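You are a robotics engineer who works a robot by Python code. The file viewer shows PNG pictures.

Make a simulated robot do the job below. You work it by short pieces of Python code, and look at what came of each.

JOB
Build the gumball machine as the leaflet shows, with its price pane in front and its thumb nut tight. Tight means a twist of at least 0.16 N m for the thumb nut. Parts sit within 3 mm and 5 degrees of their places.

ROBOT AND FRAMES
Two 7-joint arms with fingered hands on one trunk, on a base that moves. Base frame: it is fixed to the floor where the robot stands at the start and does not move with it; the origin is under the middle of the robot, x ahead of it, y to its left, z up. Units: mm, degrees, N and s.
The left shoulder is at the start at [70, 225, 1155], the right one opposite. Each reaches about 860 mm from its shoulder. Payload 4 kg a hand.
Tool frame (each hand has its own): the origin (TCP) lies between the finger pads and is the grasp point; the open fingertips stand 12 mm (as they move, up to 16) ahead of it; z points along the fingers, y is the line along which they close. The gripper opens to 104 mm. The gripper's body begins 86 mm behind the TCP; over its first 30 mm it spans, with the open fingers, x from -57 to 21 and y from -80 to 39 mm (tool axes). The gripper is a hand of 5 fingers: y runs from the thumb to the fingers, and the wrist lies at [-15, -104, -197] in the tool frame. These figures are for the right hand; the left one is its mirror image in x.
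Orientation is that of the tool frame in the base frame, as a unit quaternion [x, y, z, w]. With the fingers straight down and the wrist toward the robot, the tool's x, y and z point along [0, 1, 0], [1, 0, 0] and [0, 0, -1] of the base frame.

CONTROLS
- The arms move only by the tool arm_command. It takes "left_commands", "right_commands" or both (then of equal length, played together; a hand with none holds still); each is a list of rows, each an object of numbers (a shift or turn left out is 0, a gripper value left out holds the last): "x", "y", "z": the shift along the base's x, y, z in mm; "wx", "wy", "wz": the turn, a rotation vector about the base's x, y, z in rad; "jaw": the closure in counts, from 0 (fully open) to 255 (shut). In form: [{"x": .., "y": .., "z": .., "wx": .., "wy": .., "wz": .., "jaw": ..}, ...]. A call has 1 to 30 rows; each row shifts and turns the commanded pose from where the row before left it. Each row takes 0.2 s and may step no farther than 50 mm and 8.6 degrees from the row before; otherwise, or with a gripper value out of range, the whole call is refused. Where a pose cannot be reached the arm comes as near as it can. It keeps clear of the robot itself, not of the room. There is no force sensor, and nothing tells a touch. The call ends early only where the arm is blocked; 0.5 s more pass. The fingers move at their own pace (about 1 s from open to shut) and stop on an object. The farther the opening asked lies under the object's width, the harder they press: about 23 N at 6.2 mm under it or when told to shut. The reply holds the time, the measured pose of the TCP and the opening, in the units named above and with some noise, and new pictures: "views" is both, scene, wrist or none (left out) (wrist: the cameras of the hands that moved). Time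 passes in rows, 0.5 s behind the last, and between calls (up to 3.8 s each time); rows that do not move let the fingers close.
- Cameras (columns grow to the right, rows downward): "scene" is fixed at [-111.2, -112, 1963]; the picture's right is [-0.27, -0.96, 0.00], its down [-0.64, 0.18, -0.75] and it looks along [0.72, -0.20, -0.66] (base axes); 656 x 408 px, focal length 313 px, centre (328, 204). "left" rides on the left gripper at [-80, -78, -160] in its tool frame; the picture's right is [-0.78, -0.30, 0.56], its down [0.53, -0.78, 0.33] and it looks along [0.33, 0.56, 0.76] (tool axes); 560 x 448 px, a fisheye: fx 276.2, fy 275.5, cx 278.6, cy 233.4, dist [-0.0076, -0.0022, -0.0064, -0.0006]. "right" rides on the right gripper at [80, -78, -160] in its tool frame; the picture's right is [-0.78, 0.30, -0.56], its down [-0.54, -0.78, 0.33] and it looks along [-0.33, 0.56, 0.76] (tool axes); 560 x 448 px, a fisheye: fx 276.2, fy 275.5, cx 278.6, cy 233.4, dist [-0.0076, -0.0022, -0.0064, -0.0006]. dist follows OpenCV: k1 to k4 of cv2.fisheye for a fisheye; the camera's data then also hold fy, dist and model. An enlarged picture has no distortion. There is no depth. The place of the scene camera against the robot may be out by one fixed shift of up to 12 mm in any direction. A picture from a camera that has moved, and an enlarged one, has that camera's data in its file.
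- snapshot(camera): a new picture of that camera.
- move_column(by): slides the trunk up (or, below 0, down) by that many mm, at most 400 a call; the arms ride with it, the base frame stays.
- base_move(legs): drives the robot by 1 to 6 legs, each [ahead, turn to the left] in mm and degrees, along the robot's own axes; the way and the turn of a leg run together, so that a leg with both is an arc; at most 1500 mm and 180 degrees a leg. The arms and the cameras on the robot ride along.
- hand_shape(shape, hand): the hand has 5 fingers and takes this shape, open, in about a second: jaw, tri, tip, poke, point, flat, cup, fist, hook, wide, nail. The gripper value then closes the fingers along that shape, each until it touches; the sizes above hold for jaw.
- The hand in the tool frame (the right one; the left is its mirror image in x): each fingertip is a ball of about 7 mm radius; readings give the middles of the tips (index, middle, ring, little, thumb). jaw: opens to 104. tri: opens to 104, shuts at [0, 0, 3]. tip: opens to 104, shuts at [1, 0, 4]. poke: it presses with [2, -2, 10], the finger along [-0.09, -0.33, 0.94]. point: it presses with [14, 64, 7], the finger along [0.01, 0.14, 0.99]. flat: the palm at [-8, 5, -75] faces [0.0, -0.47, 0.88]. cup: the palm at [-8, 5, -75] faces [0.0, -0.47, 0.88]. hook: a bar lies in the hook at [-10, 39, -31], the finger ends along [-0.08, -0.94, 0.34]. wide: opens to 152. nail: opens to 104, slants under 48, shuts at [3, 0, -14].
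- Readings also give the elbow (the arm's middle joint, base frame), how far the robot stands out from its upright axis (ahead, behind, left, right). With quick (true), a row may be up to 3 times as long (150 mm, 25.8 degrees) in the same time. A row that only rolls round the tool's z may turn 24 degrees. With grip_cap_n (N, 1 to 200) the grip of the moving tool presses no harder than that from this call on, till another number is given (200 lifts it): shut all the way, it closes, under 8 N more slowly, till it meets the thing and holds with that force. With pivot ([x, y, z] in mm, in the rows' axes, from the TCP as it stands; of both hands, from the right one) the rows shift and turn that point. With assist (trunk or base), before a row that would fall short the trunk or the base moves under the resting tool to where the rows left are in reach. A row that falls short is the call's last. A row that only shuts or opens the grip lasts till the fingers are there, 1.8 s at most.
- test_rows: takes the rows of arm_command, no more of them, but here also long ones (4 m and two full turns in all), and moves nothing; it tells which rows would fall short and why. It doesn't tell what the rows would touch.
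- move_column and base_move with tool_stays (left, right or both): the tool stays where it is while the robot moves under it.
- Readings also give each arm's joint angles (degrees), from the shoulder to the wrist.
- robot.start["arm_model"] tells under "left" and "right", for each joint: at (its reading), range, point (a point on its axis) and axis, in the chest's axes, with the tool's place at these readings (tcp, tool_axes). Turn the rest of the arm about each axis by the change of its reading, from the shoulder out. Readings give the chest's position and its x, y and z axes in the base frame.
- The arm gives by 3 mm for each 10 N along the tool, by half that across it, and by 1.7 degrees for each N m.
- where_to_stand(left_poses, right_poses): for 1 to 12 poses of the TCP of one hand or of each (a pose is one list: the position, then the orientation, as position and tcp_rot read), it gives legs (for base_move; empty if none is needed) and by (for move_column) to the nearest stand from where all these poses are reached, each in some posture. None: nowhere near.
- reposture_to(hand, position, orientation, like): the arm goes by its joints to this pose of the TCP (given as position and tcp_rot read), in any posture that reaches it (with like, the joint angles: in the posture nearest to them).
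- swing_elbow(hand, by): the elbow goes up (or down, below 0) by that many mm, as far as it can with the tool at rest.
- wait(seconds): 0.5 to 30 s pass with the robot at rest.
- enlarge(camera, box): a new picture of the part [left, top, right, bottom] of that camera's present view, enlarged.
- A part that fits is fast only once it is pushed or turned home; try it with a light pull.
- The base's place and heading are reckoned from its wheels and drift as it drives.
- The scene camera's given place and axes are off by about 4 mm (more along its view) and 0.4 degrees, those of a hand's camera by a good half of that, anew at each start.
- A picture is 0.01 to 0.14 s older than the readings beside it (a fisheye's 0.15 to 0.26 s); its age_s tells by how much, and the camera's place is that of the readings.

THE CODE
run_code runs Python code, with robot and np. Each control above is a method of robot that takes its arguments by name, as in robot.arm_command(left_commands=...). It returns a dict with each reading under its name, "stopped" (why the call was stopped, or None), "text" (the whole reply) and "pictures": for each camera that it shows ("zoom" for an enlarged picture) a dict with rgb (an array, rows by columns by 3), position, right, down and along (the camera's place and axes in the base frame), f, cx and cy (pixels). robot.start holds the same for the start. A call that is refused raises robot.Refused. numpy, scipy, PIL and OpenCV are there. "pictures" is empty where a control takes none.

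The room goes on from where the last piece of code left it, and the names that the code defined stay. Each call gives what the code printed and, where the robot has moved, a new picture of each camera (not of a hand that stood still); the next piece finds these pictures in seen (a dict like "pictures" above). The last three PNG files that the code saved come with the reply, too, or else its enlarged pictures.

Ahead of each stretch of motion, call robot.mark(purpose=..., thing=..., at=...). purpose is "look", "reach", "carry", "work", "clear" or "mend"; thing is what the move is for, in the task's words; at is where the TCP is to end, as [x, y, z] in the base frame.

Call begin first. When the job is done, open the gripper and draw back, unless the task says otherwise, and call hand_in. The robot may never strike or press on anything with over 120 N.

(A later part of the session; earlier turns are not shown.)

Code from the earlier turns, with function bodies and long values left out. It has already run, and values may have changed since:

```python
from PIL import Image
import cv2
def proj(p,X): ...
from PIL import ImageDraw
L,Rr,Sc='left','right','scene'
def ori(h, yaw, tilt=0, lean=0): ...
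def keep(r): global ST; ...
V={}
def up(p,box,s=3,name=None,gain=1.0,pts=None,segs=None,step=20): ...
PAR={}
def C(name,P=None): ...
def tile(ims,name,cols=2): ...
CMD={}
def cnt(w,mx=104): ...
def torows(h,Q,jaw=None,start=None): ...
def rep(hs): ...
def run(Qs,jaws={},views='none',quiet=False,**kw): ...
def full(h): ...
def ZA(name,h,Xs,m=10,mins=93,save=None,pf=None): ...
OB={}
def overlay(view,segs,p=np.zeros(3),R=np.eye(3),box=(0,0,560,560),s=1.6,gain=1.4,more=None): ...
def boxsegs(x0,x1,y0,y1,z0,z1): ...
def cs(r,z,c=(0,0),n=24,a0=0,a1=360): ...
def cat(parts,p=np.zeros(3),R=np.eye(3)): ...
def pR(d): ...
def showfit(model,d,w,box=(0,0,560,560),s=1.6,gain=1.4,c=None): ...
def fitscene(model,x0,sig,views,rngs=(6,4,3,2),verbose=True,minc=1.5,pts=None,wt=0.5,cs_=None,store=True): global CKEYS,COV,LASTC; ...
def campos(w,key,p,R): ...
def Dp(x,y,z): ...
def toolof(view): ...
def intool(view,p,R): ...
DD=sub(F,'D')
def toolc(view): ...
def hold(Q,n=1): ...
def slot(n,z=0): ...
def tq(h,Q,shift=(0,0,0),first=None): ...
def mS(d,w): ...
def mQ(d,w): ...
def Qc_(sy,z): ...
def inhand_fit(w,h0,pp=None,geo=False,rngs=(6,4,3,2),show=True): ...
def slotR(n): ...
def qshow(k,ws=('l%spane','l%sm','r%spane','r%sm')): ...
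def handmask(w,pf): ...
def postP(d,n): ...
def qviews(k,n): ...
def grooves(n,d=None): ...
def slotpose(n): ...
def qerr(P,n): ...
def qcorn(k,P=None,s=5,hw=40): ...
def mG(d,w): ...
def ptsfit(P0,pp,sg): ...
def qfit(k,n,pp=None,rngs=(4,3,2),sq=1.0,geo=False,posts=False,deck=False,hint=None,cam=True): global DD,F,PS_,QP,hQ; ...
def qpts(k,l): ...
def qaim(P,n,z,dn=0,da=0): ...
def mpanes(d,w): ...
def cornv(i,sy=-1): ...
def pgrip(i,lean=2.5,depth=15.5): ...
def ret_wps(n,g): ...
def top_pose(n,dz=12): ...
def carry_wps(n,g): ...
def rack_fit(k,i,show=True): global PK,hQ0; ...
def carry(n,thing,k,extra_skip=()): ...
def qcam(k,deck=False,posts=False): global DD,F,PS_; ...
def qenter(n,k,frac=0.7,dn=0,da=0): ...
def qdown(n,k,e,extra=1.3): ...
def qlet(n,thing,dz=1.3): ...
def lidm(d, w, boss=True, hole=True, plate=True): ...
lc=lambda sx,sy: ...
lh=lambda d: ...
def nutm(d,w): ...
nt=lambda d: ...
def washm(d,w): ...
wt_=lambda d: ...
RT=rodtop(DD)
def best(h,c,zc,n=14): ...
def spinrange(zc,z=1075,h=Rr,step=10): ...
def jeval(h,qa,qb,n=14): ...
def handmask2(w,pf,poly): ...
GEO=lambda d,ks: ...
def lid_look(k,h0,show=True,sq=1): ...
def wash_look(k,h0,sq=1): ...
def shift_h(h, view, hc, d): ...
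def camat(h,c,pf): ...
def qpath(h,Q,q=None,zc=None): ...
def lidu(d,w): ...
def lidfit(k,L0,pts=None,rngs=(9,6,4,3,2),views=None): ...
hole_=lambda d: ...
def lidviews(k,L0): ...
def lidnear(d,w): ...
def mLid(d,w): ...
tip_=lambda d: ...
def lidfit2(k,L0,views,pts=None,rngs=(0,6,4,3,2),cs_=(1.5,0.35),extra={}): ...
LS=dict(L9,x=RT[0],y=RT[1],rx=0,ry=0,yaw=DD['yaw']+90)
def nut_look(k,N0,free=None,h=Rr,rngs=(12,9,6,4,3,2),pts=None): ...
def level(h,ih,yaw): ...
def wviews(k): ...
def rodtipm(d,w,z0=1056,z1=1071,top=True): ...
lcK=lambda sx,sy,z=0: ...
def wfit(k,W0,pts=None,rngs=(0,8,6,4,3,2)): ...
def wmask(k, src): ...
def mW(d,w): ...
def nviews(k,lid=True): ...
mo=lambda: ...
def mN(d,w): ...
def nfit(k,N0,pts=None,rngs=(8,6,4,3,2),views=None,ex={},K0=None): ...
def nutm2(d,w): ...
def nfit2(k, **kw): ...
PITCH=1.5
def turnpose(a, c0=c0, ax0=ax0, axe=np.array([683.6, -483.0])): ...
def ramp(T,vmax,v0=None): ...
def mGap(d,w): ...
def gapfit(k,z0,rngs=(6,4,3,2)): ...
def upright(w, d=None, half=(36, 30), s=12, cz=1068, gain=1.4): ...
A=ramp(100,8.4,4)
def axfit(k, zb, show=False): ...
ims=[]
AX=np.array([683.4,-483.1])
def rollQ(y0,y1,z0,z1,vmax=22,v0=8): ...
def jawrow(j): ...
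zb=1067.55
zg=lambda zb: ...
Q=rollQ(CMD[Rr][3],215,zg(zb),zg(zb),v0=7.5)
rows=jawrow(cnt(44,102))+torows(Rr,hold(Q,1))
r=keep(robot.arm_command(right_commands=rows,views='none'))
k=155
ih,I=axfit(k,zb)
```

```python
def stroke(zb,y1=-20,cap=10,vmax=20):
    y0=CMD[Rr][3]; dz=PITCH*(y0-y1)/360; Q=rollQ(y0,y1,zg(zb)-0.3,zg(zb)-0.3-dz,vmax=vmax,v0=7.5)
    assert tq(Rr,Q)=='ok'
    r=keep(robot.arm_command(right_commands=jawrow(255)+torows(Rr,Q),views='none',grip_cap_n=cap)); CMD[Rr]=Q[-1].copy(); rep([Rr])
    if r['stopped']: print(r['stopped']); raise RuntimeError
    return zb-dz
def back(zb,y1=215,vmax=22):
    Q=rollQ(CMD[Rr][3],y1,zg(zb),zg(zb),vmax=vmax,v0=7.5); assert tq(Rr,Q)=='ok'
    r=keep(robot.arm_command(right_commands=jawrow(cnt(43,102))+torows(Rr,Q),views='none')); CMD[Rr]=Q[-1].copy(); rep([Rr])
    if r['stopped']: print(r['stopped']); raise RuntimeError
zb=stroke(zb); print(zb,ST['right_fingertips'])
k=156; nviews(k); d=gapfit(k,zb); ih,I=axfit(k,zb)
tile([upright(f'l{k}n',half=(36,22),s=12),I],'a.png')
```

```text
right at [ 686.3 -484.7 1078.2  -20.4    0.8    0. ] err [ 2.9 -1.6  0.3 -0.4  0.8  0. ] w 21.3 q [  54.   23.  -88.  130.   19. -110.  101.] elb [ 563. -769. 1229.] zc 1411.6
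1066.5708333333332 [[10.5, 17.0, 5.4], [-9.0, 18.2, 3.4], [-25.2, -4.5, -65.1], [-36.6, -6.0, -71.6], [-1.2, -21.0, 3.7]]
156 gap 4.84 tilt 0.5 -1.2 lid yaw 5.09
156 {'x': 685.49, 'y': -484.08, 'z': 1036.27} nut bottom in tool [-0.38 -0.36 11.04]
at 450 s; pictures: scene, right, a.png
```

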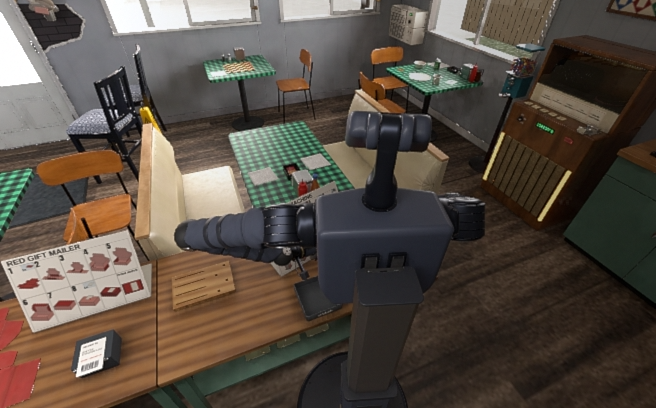

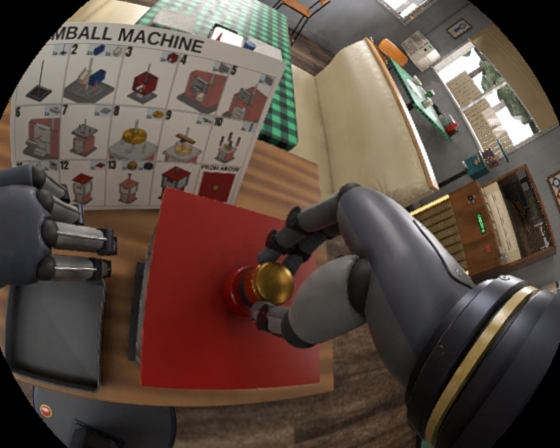

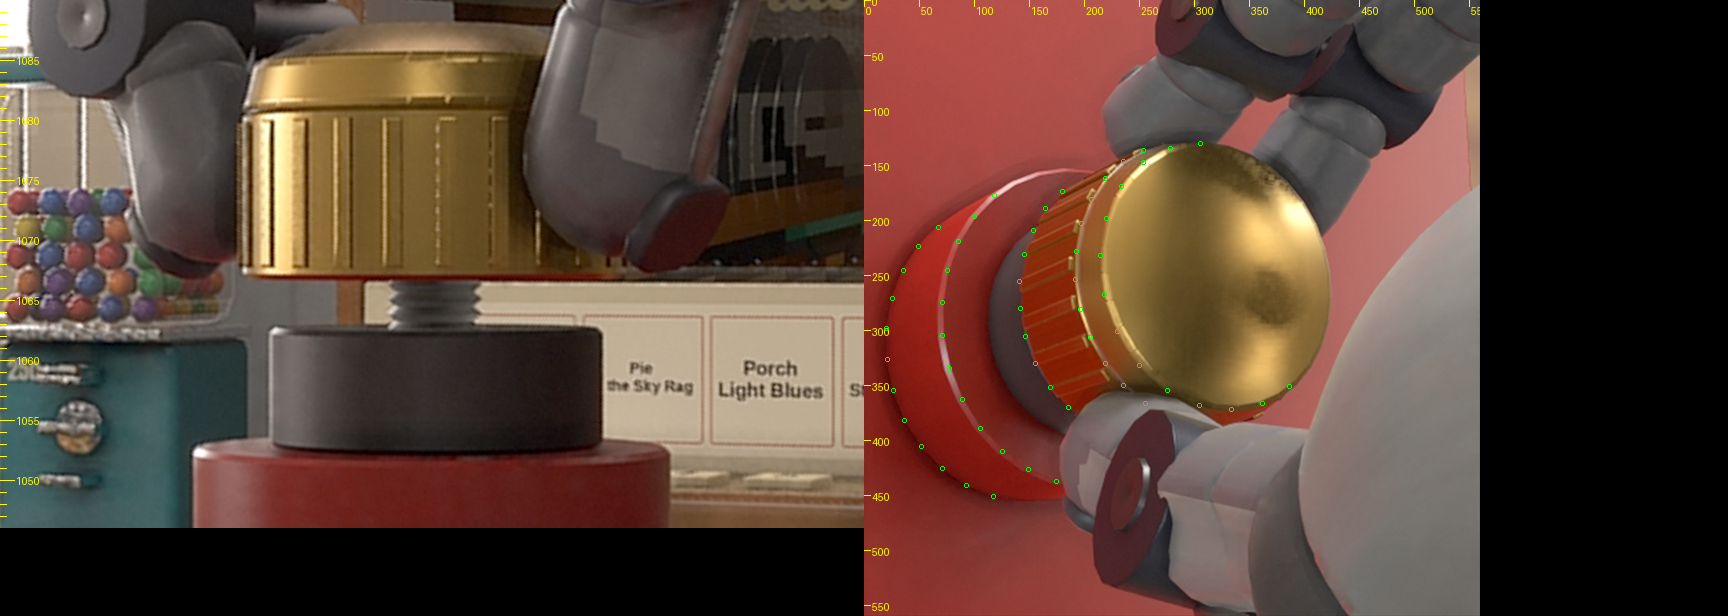

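```python
PITCH=1.3; zb=1066.7
for i in range(3):
    back(zb,230); zb=stroke(zb,-21,vmax=22)
print(zb,ST['right_fingertips'])
k=157; nviews(k); d=gapfit(k,zb); ih,I=axfit(k,zb)
tile([upright(f'l{k}n',half=(36,22),s=12),I],'a.png')
```

```text
right at [ 682.8 -484.8 1078.1  229.8   -0.    -0.1] err [-0.6 -1.7 -0.2 -0.2 -0.  -0.1] w 44.1 q [  86.    3. -110.   94.  102. -103. -152.] elb [ 667. -679. 1380.] zc 1408.0
right at [ 683.3 -484.2 1078.3  -21.2    0.4   -0.2] err [-0.1 -1.1  1.2 -0.2  0.4 -0.2] w 24.6 q [  60.   22.  -94.  130.   24. -109.  108.] elb [ 586. -769. 1257.] zc 1411.8
right at [ 685.6 -484.6 1078.9  229.4    0.1   -0. ] err [ 2.2 -1.5  1.5 -0.6  0.1 -0. ] w 43.7 q [  89.    2. -112.   94.  105. -100. -152.] elb [ 669. -673. 1396.] zc 1406.8
right at [ 684.9 -483.3 1076.6  -21.3    0.7    0. ] err [ 1.5 -0.2  0.4 -0.3  0.7  0. ] w 25.4 q [  66.   22.  -99.  130.   27. -107.  112.] elb [ 598. -775. 1276.] zc 1407.1
right at [ 684.6 -483.9 1077.4  229.5   -0.2   -0.2] err [ 1.2 -0.8  0.9 -0.5 -0.2 -0.2] w 44.4 q [  90.    2. -113.   94.  106. -100. -152.] elb [ 667. -671. 1395.] zc 1402.4
right at [ 684.5 -484.7 1075.5  -21.6    0.6   -0. ] err [ 1.1 -1.6  0.2 -0.6  0.6 -0. ] w 24.4 q [  66.   22.  -98.  130.   28. -108.  113.] elb [ 603. -772. 1275.] zc 1402.4
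1063.9808333333335 [[9.2, 18.6, 3.8], [-7.4, 18.6, 4.0], [-25.0, -4.8, -65.9], [-36.9, -5.5, -70.6], [-0.8, -19.7, 2.5]]
157 gap 2.4 tilt 0.3 -0.7 lid yaw 5.05
157 {'x': 685.62, 'y': -484.34, 'z': 1036.13} nut bottom in tool [-1.1   0.53 11.43]
at 476 s; pictures: scene, right, a.png
```

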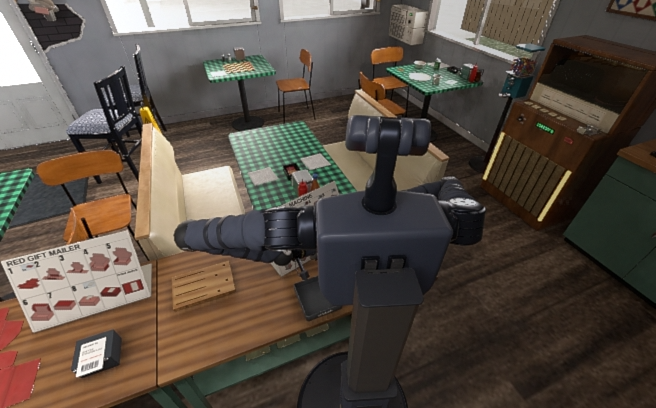

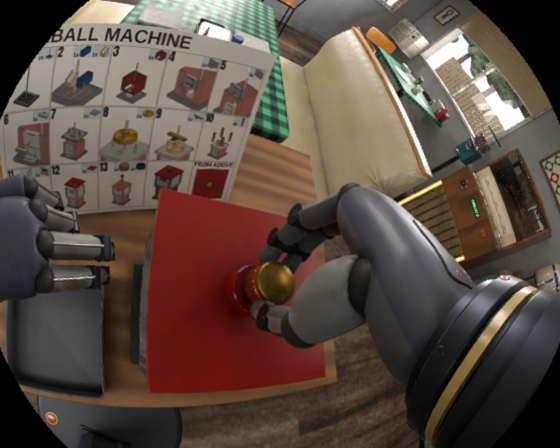

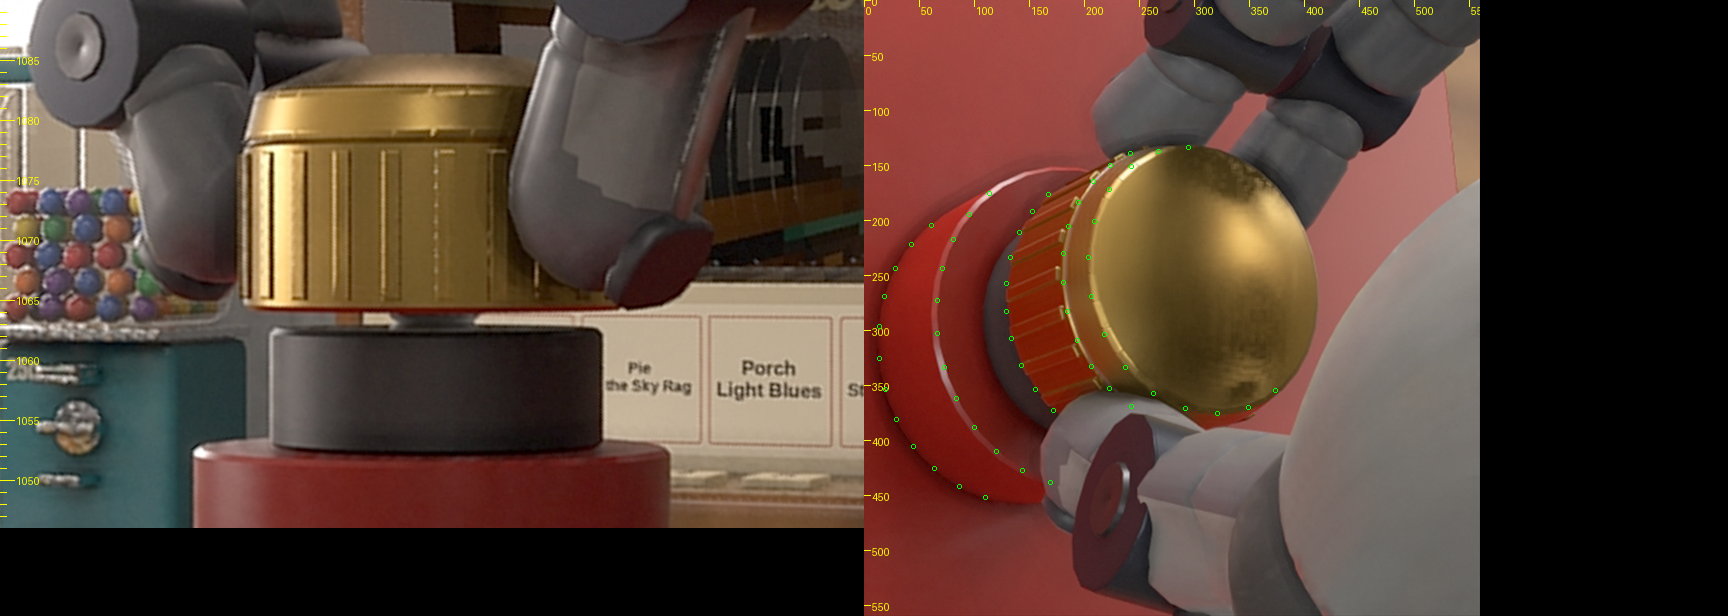

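```python
ims=[]
for k in(158,159):
    back(zb,230); zb=stroke(zb,-21,vmax=22)
    nviews(k); d=gapfit(k,zb,rngs=(4,3,2)); ims.append(upright(f'l{k}n',half=(30,16),s=14,cz=1066)); print(zb,ST['right_fingertips'])
    if k==158 and (d['Nz']-d['Wz']-d['Wt']<1.15 or abs(d['Kyaw']-95.05)>0.6): break
tile(ims,'a.png')
```

```text
right at [ 684.2 -485.5 1075.8  229.5    0.2   -0.2] err [ 0.8 -2.4  0.2 -0.5  0.2 -0.2] w 43.3 q [  89.    3. -111.   94.  105. -102. -152.] elb [ 667. -678. 1383.] zc 1397.4
right at [ 684.2 -485.4 1075.5  -21.3    0.7    0. ] err [ 0.8 -2.3  1.1 -0.3  0.7  0. ] w 24.3 q [  67.   22.  -99.  130.   28. -107.  113.] elb [ 599. -772. 1274.] zc 1401.2
158 gap 1.49 tilt 0.9 -0.4 lid yaw 5.06
1063.0744444444447 [[7.4, 18.8, 2.5], [-9.6, 17.9, 4.2], [-25.2, -4.7, -64.8], [-37.2, -4.8, -70.2], [-1.2, -21.2, 2.7]]
right at [ 685.4 -485.1 1074.2  229.5   -0.1   -0.1] err [ 2.  -2.  -0.5 -0.5 -0.1 -0.1] w 43.9 q [  89.    3. -111.   94.  106. -101. -152.] elb [ 666. -677. 1385.] zc 1394.8
right at [ 685.  -485.2 1074.   -21.2    0.7    0. ] err [ 1.6 -2.1  0.5 -0.2  0.7  0. ] w 24.0 q [  67.   22.  -99.  131.   29. -107.  113.] elb [ 605. -771. 1274.] zc 1397.7
159 gap 0.7 tilt 0.9 -0.5 lid yaw 4.9
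1062.1680555555558 [[9.4, 19.0, 2.5], [-8.9, 19.4, 4.1], [-25.3, -3.8, -66.1], [-37.7, -4.3, -71.1], [-2.8, -19.4, 2.6]]
at 494 s; pictures: scene, a.png
```

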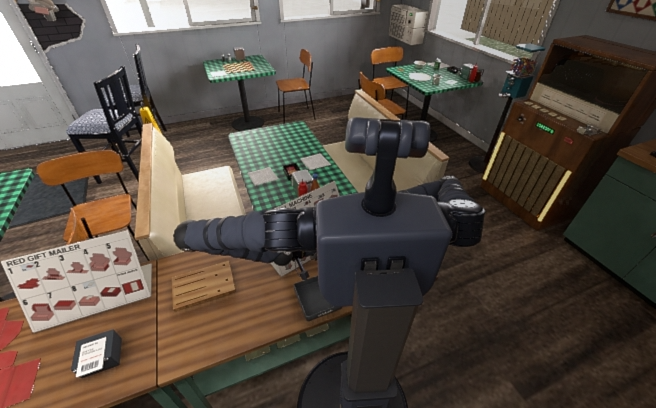

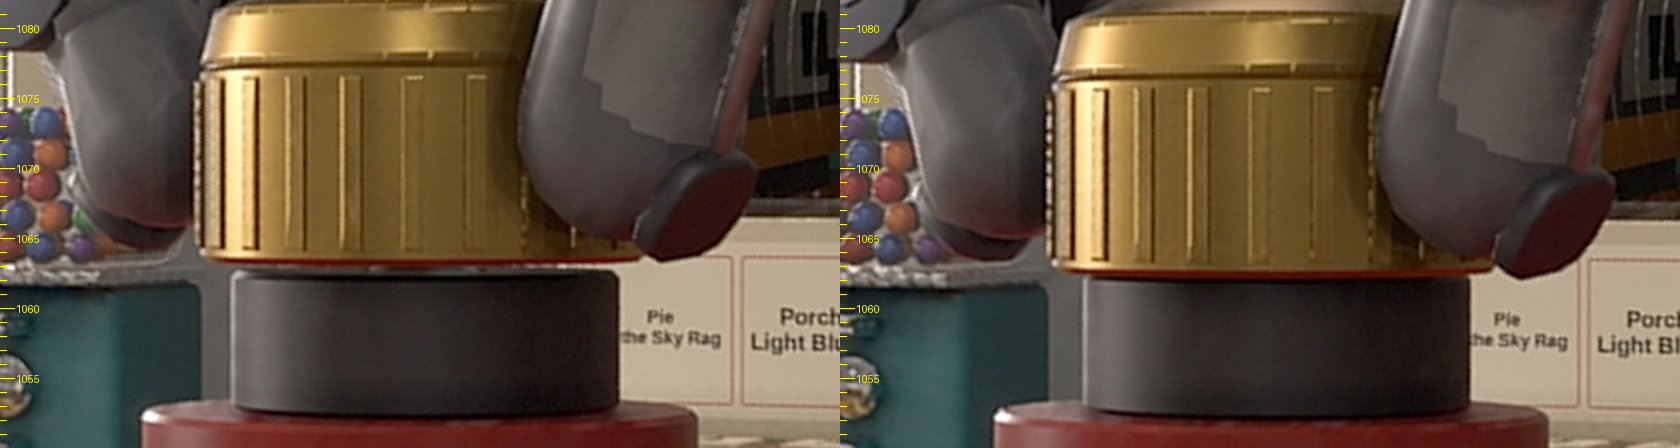

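```python
zb=1062.3
back(zb,200)
r=keep(robot.arm_command(right_commands=jawrow(255),views='none',grip_cap_n=16)); rep([Rr]); print(ST['right_fingertips'])
k=160; nviews(k); d=gapfit(k,zb,rngs=(4,3,2)); ih,I=axfit(k,zb)
tile([upright(f'l{k}n',half=(30,22),s=14),I],'a.png')
```

```text
right at [ 684.6 -485.1 1073.7  199.5   -0.    -0.3] err [ 1.2 -2.  -0.2 -0.5 -0.  -0.3] w 43.4 q [  86.    8. -107.   90.  114.  -97. -132.] elb [ 656. -707. 1367.] zc 1394.5
right at [ 685.  -483.5 1074.7  199.4   -0.    -0.3] err [ 1.6 -0.4  0.8 -0.6 -0.  -0.3] w 25.0 q [  86.    8. -107.   90.  114.  -97. -132.] elb [ 656. -707. 1367.] zc 1393.5
[[9.0, 20.5, 3.9], [-7.9, 19.0, 3.4], [-25.5, -7.4, -61.1], [-35.5, -6.8, -66.7], [-0.3, -20.2, 2.5]]
160 gap 0.88 tilt -0.1 0.0 lid yaw 5.07
160 {'x': 684.62, 'y': -485.03, 'z': 1036.41} nut bottom in tool [ 0.01  0.58 11.03]
at 500 s; pictures: scene, right, a.png
```

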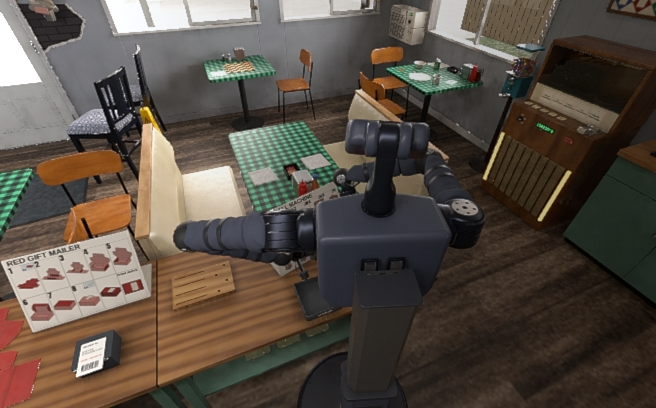

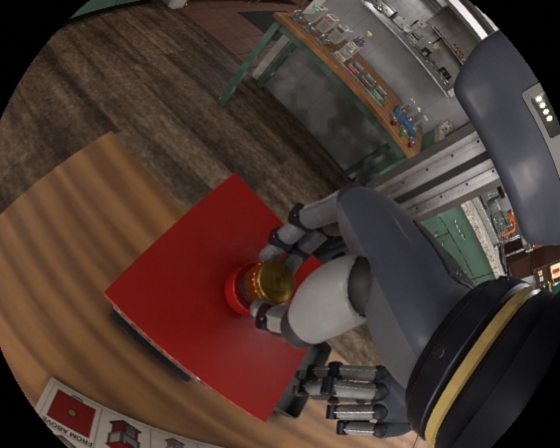

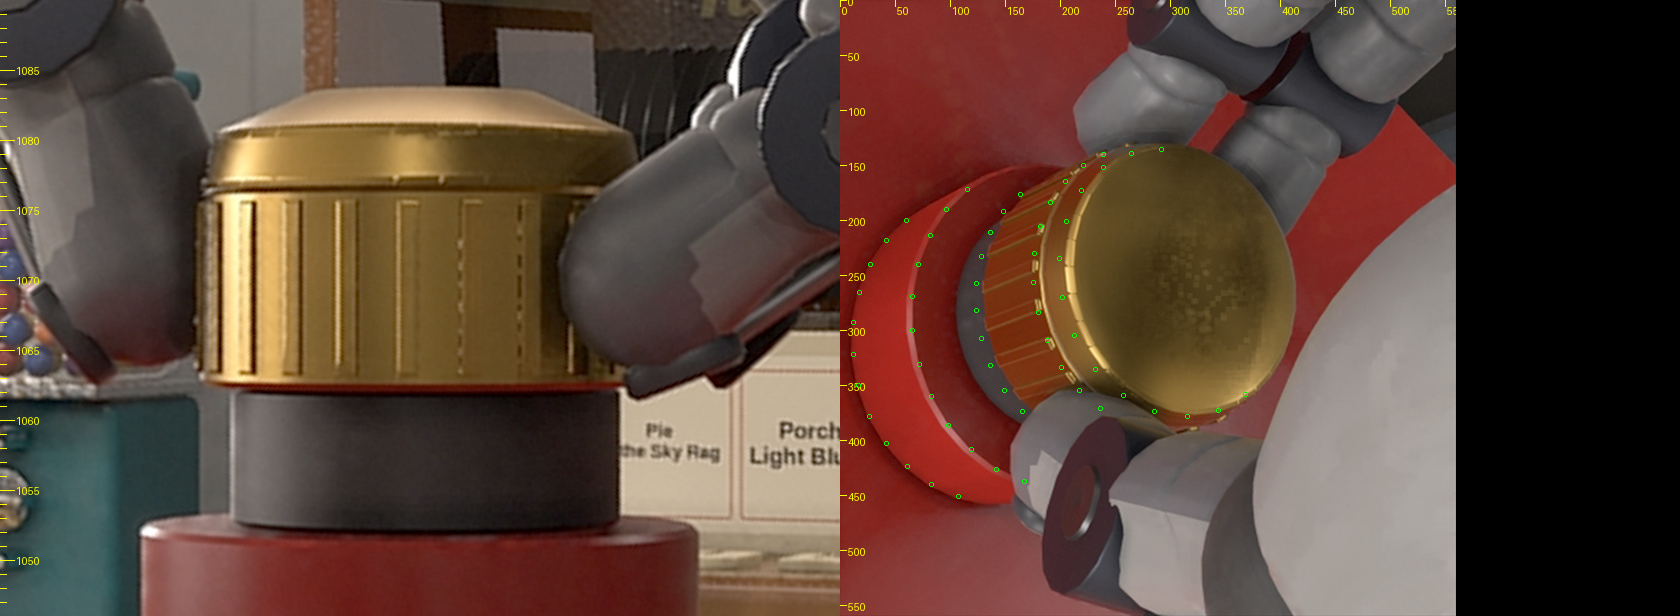

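```python
def unroll(w,ctr,zb,a0,a1,s=9,label=''):
    a=np.radians(np.arange(a0,a1,1/s)); z=np.arange(zb+14,zb-1,-1/12); X=np.stack(np.broadcast_arrays(ctr[0]+16.15*np.cos(a)[None],ctr[1]+16.15*np.sin(a)[None],z[:,None]),-1)
    U=proj(C(w),X).astype(np.float32); im=cv2.remap(V[w]['rgb'],U[...,0],U[...,1],cv2.INTER_CUBIC); I=Image.fromarray((255*(im/255)**(1/1.3)).astype(np.uint8)); dr=ImageDraw.Draw(I)
    for t in range(0,int(a1-a0),5): dr.line([(t*s,0),(t*s,10 if t%15 else 22)],fill=(0,255,255))
    dr.text((5,165),label,fill=(0,255,255)); return I
RIB={}
def ribs(k,zb):
    ih,_=axfit(k,zb); w=f'r{k}n'; pt,Rt=toolof(w); ih2=ih+(11.3-ih[2])*np.array([-0.45,0.45,1]); c=pt+Rt@ih2; y=toolc(w)[3]
    RIB[k]=[unroll(w,c[:2],c[2],y+75,y+165,label=f'{k} hand frame, yaw {y:.1f}'),unroll(f'l{k}n',(684.85,-484.4),zb+0.3,75,165,label=f'{k} world')]
def twist(a,v=8.0,dz=None):
    y0=CMD[Rr][3]; A=ramp(a,v,v/2) if a>2*v else np.linspace(0,a,int(np.ceil(a/v))+1)[1:]
    Q=np.array([CMD[Rr]+[0,0,-(PITCH*x/360 if dz is None else dz*x/a),-x,0,0] for x in A]); run({Rr:hold(Q,1)}); print(ST['right_fingertips'])
ribs(160,zb)
twist(52.5)
k=161; nviews(k); d=gapfit(k,zb,rngs=(4,3,2)); ribs(k,zb-0.15)
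tile(RIB[160]+RIB[161]+[upright(f'l{k}n',half=(30,7),s=13,cz=1064)],'a.png')
```

```text
160 {'x': 684.62, 'y': -485.03, 'z': 1036.41} nut bottom in tool [ 0.01  0.58 11.03]
right at [ 686.1 -482.5 1074.3  147.3   -0.1    0.1] err [ 2.7  0.6  0.6 -0.2 -0.1  0.1] w 22.6 q [  84.   22. -104.   95.  121.  -75.  -96.] elb [ 623. -780. 1360.] zc 1397.2
[[10.5, 19.5, 3.9], [-9.3, 15.8, 3.4], [-24.7, -4.5, -66.8], [-36.9, -4.8, -70.1], [-3.4, -19.0, 1.5]]
161 gap 0.84 tilt -0.0 0.2 lid yaw 4.98
161 {'x': 685.12, 'y': -484.65, 'z': 1036.47} nut bottom in tool [ 3.21 -0.11  9.18]
at 502 s; pictures: scene, right, a.png
```

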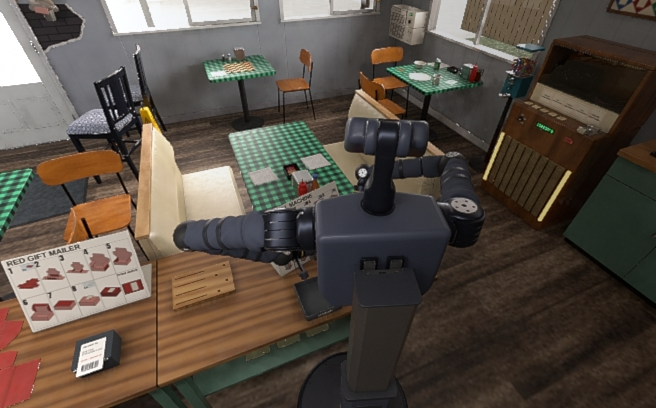

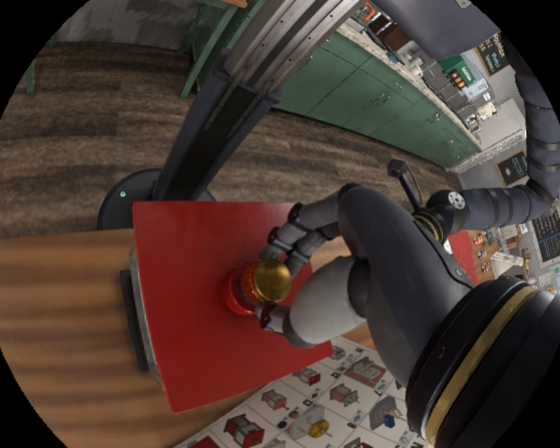

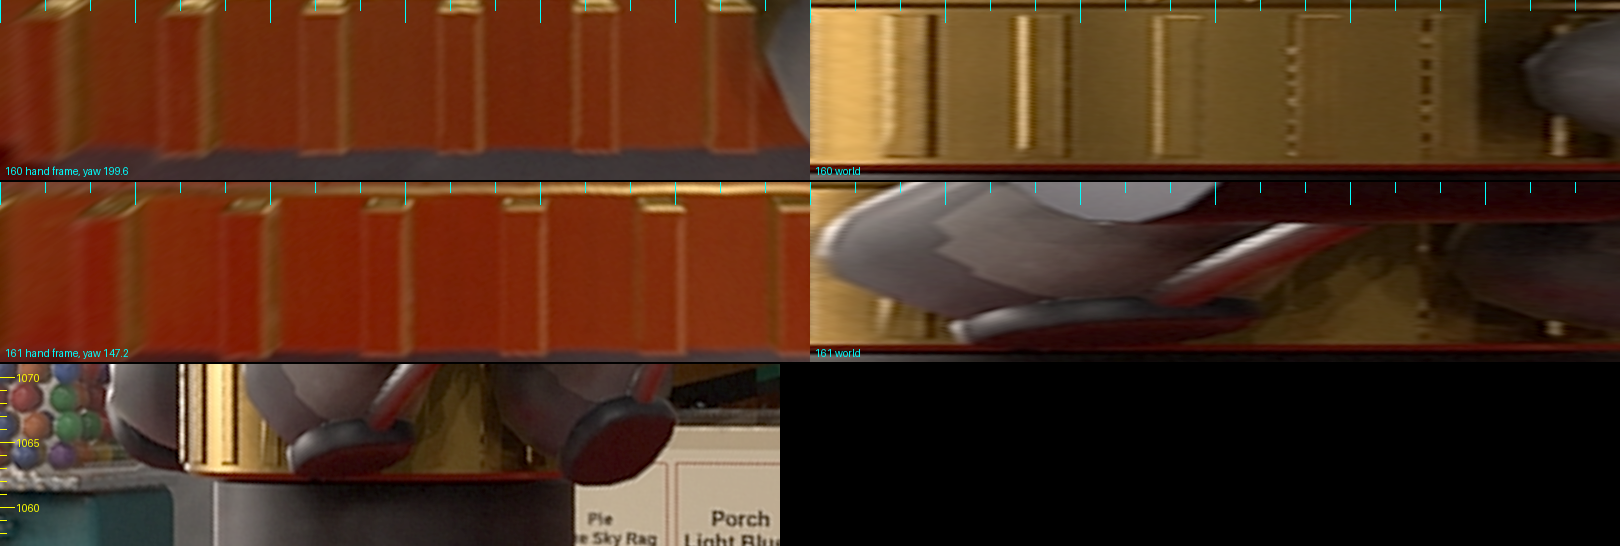

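```python
r=keep(robot.arm_command(right_commands=jawrow(255),views='none',grip_cap_n=200)); rep([Rr]); print(ST['right_fingertips'])
twist(22.5,v=5.7,dz=0)
k=162; nviews(k); d=gapfit(k,zb,rngs=(4,3,2)); ribs(k,zb-0.15)
I159=unroll('l159n',(684.85,-484.4),zb+0.3,75,165,label='159 world'); I158=unroll('l158n',(684.85,-484.4),zb+1.1,75,165,label='158 world')
tile([I158,I159]+RIB[160]+RIB[161]+RIB[162]+[upright(f'l{k}n',half=(30,7),s=13,cz=1064)],'a.png')
```

```text
right at [ 686.3 -482.8 1074.2  147.4   -0.2    0.1] err [ 2.9  0.3  0.5 -0.1 -0.2  0.1] w 21.6 q [  84.   22. -104.   95.  121.  -75.  -96.] elb [ 626. -780. 1358.] zc 1397.2
[[8.7, 19.4, 3.1], [-9.5, 15.1, 2.5], [-24.7, -4.5, -66.8], [-36.9, -4.8, -70.1], [-3.3, -18.3, 1.9]]
right at [ 690.  -478.9 1075.   124.4   -0.2    0.2] err [ 6.6  4.2  1.3 -0.6 -0.2  0.2] w 18.4 q [  84.   29. -105.  102.  119.  -60.  -78.] elb [ 599. -812. 1359.] zc 1395.8
[[7.4, 20.9, 4.4], [-9.4, 8.3, 1.2], [-24.7, -4.5, -66.8], [-36.9, -4.8, -70.1], [2.9, -10.6, 0.7]]
162 gap 0.25 tilt -0.6 0.3 lid yaw 4.85
162 {'x': 683.41, 'y': -483.7, 'z': 1036.17} nut bottom in tool [ 6.7  -0.54 12.49]
at 505 s; pictures: scene, right, a.png
```

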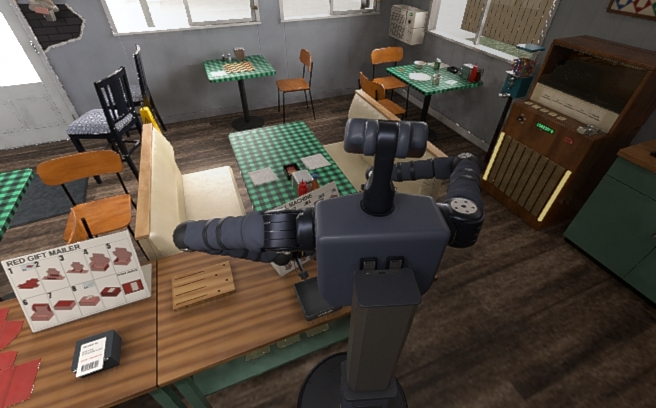

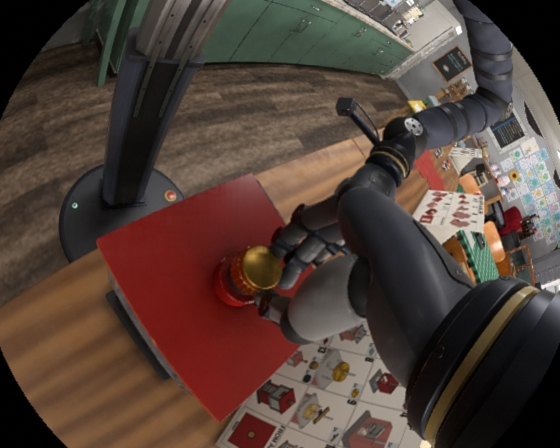

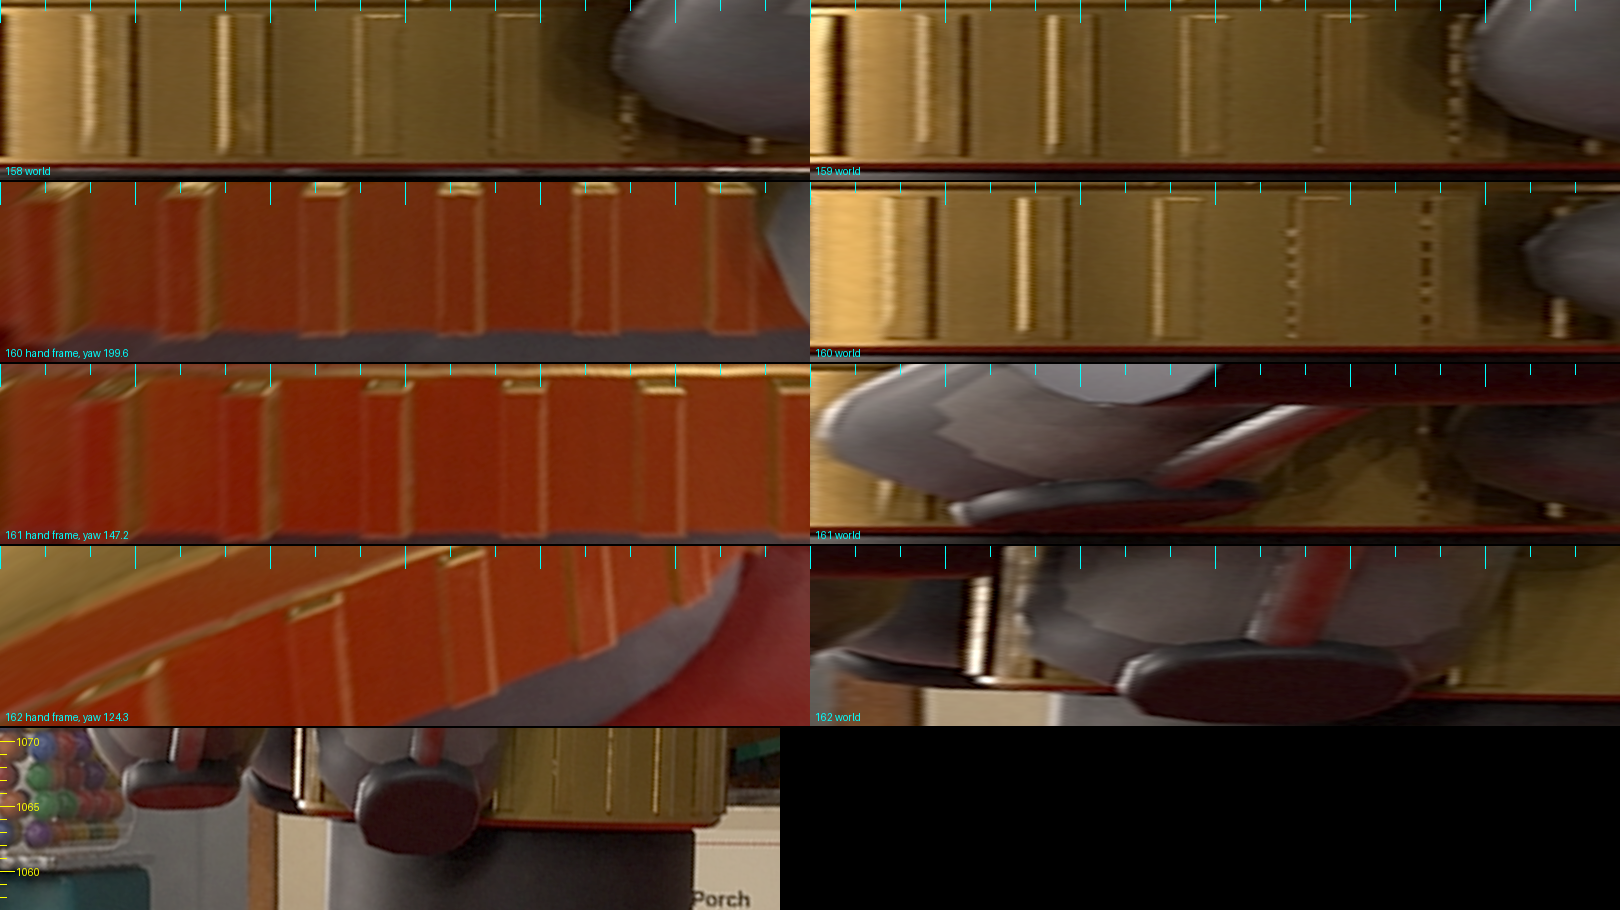

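```python
pfl=full(L); ZA('l162all',L,[Dp(a*90,b*90,z) for a in(1,-1) for b in(1,-1) for z in(-140,165)],m=4,pf=pfl)
ZA('l162base',L,[Dp(a*90,b*90,z) for a in(1,-1) for b in(1,-1) for z in(-140,-110)],m=4,pf=pfl)
ref=C('l161n'); 
def cfix(w):
    # this view with the camera correction of the last good one
    for i in range(6): PAR[f"st{V[w]['st']}left.{i}"][0]=PAR[f"st{V['l161n']['st']}left.{i}"][0]
cfix('l162all'); print(V['l162all']['position'],V['l161n']['position'])
segM=boxsegs(-79.3,79.3,-79.3,79.3,103.1,115.1)+boxsegs(-74.8,74.8,-74.8,74.8,-13.5,0)
print(OB['base'])
bb=OB['base']; mb=[np.array(g)@bb[2].T+bb[0] for g in boxsegs(-bb[1][0],bb[1][0],-bb[1][1],bb[1][1],-bb[1][2],bb[1][2])]
tile([overlay('l162all',segM,*pR(DD),more=mb),overlay('l162base',segM,*pR(DD),more=mb),upright('l162n',half=(40,36),s=11,cz=1070),up(V['r162n'],(0,0,560,560),1.6,gain=1.3,step=0)],'a.png')
```

```text
[ 546.1 -231.1 1067.7] [ 545.1 -233.2 1067.6]
(array([ 685.06, -482.54,  790.  ]), array([78., 78., 10.]), array([[ 0.99, -0.11,  0.  ],
       [ 0.11,  0.99,  0.  ],
       [ 0.  ,  0.  ,  1.  ]]))
at 505 s; pictures: a.png
```

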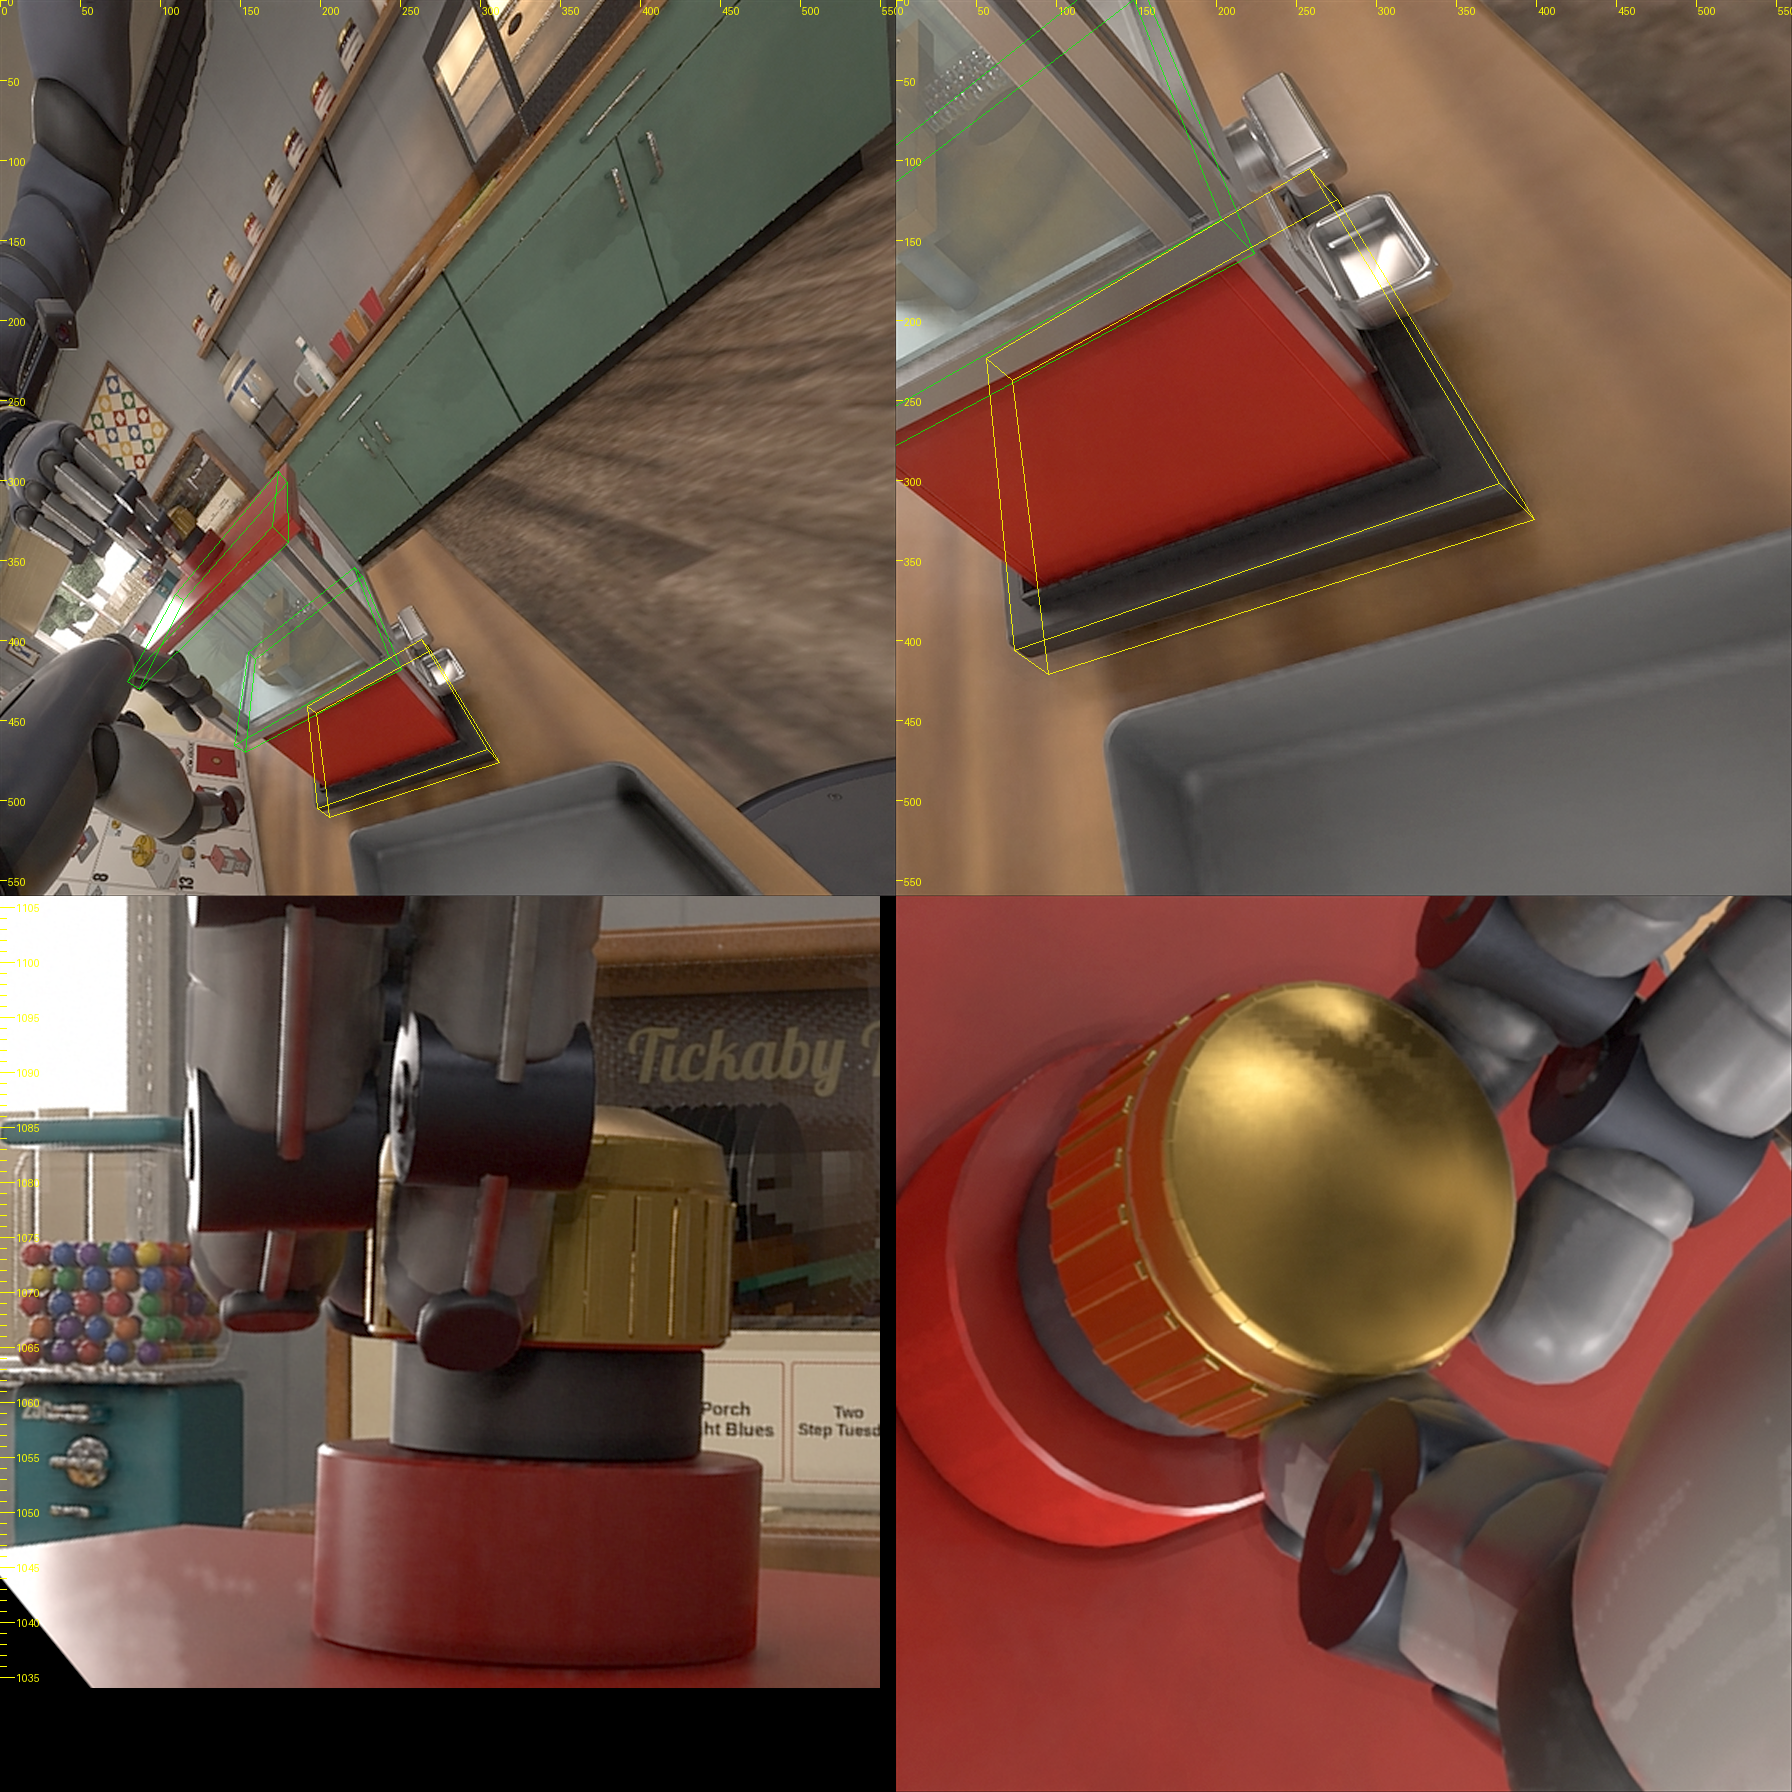

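```python
robot.mark(purpose='mend',thing='thumb nut',at=[float(RT[0]),float(RT[1]),1074.0])
rows=[{'jaw':cnt(w_,102),'z':0.01} for w_ in(12,16,20,24,28,32,37,44)]
r=keep(robot.arm_command(right_commands=rows+[{}],views='none')); rep([Rr]); print(r['stopped'],ST['right_fingertips']); CMD[Rr][2]+=0.08
k=163; nviews(k); cfix(f'l{k}n')
pfl=full(L); ZA(f'l{k}base',L,[Dp(a*90,b*90,z) for a in(1,-1) for b in(1,-1) for z in(-140,-110)],m=4,pf=pfl)
tile([overlay(f'l{k}lid',segM,*pR(DD),more=mb),overlay(f'l{k}base',segM,*pR(DD),more=mb),upright(f'l{k}n',half=(40,36),s=11,cz=1070),up(V[f'r{k}n'],(0,0,560,560),1.6,gain=1.3,step=0)],'a.png')
```

```text
right at [ 684.3 -485.4 1073.7  124.4    0.1   -0.1] err [ 0.9 -2.3 -0.  -0.6  0.1 -0.1] w 43.8 q [  84.   30. -105.  103.  119.  -61.  -78.] elb [ 599. -815. 1361.] zc 1395.1
None [[9.3, 28.9, 4.0], [-9.5, 30.1, 4.6], [-24.6, -7.2, -56.2], [-35.6, -8.6, -61.6], [0.2, -30.7, 3.2]]
Traceback (most recent call last):
  File "code375", line 4, in <module>
    k=163; nviews(k); cfix(f'l{k}n')
                      ~~~~^^^^^^^^^^
  File "code374", line 6, in cfix
    for i in range(6): PAR[f"st{V[w]['st']}left.{i}"][0]=PAR[f"st{V['l161n']['st']}left.{i}"][0]
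                       ~~~^^^^^^^^^^^^^^^^^^^^^^^^^^^
KeyError: 'st215left.0'
at 507 s; pictures: scene, right, 1670_zoom.png, 1671_zoom.png, 1672_zoom.png
```

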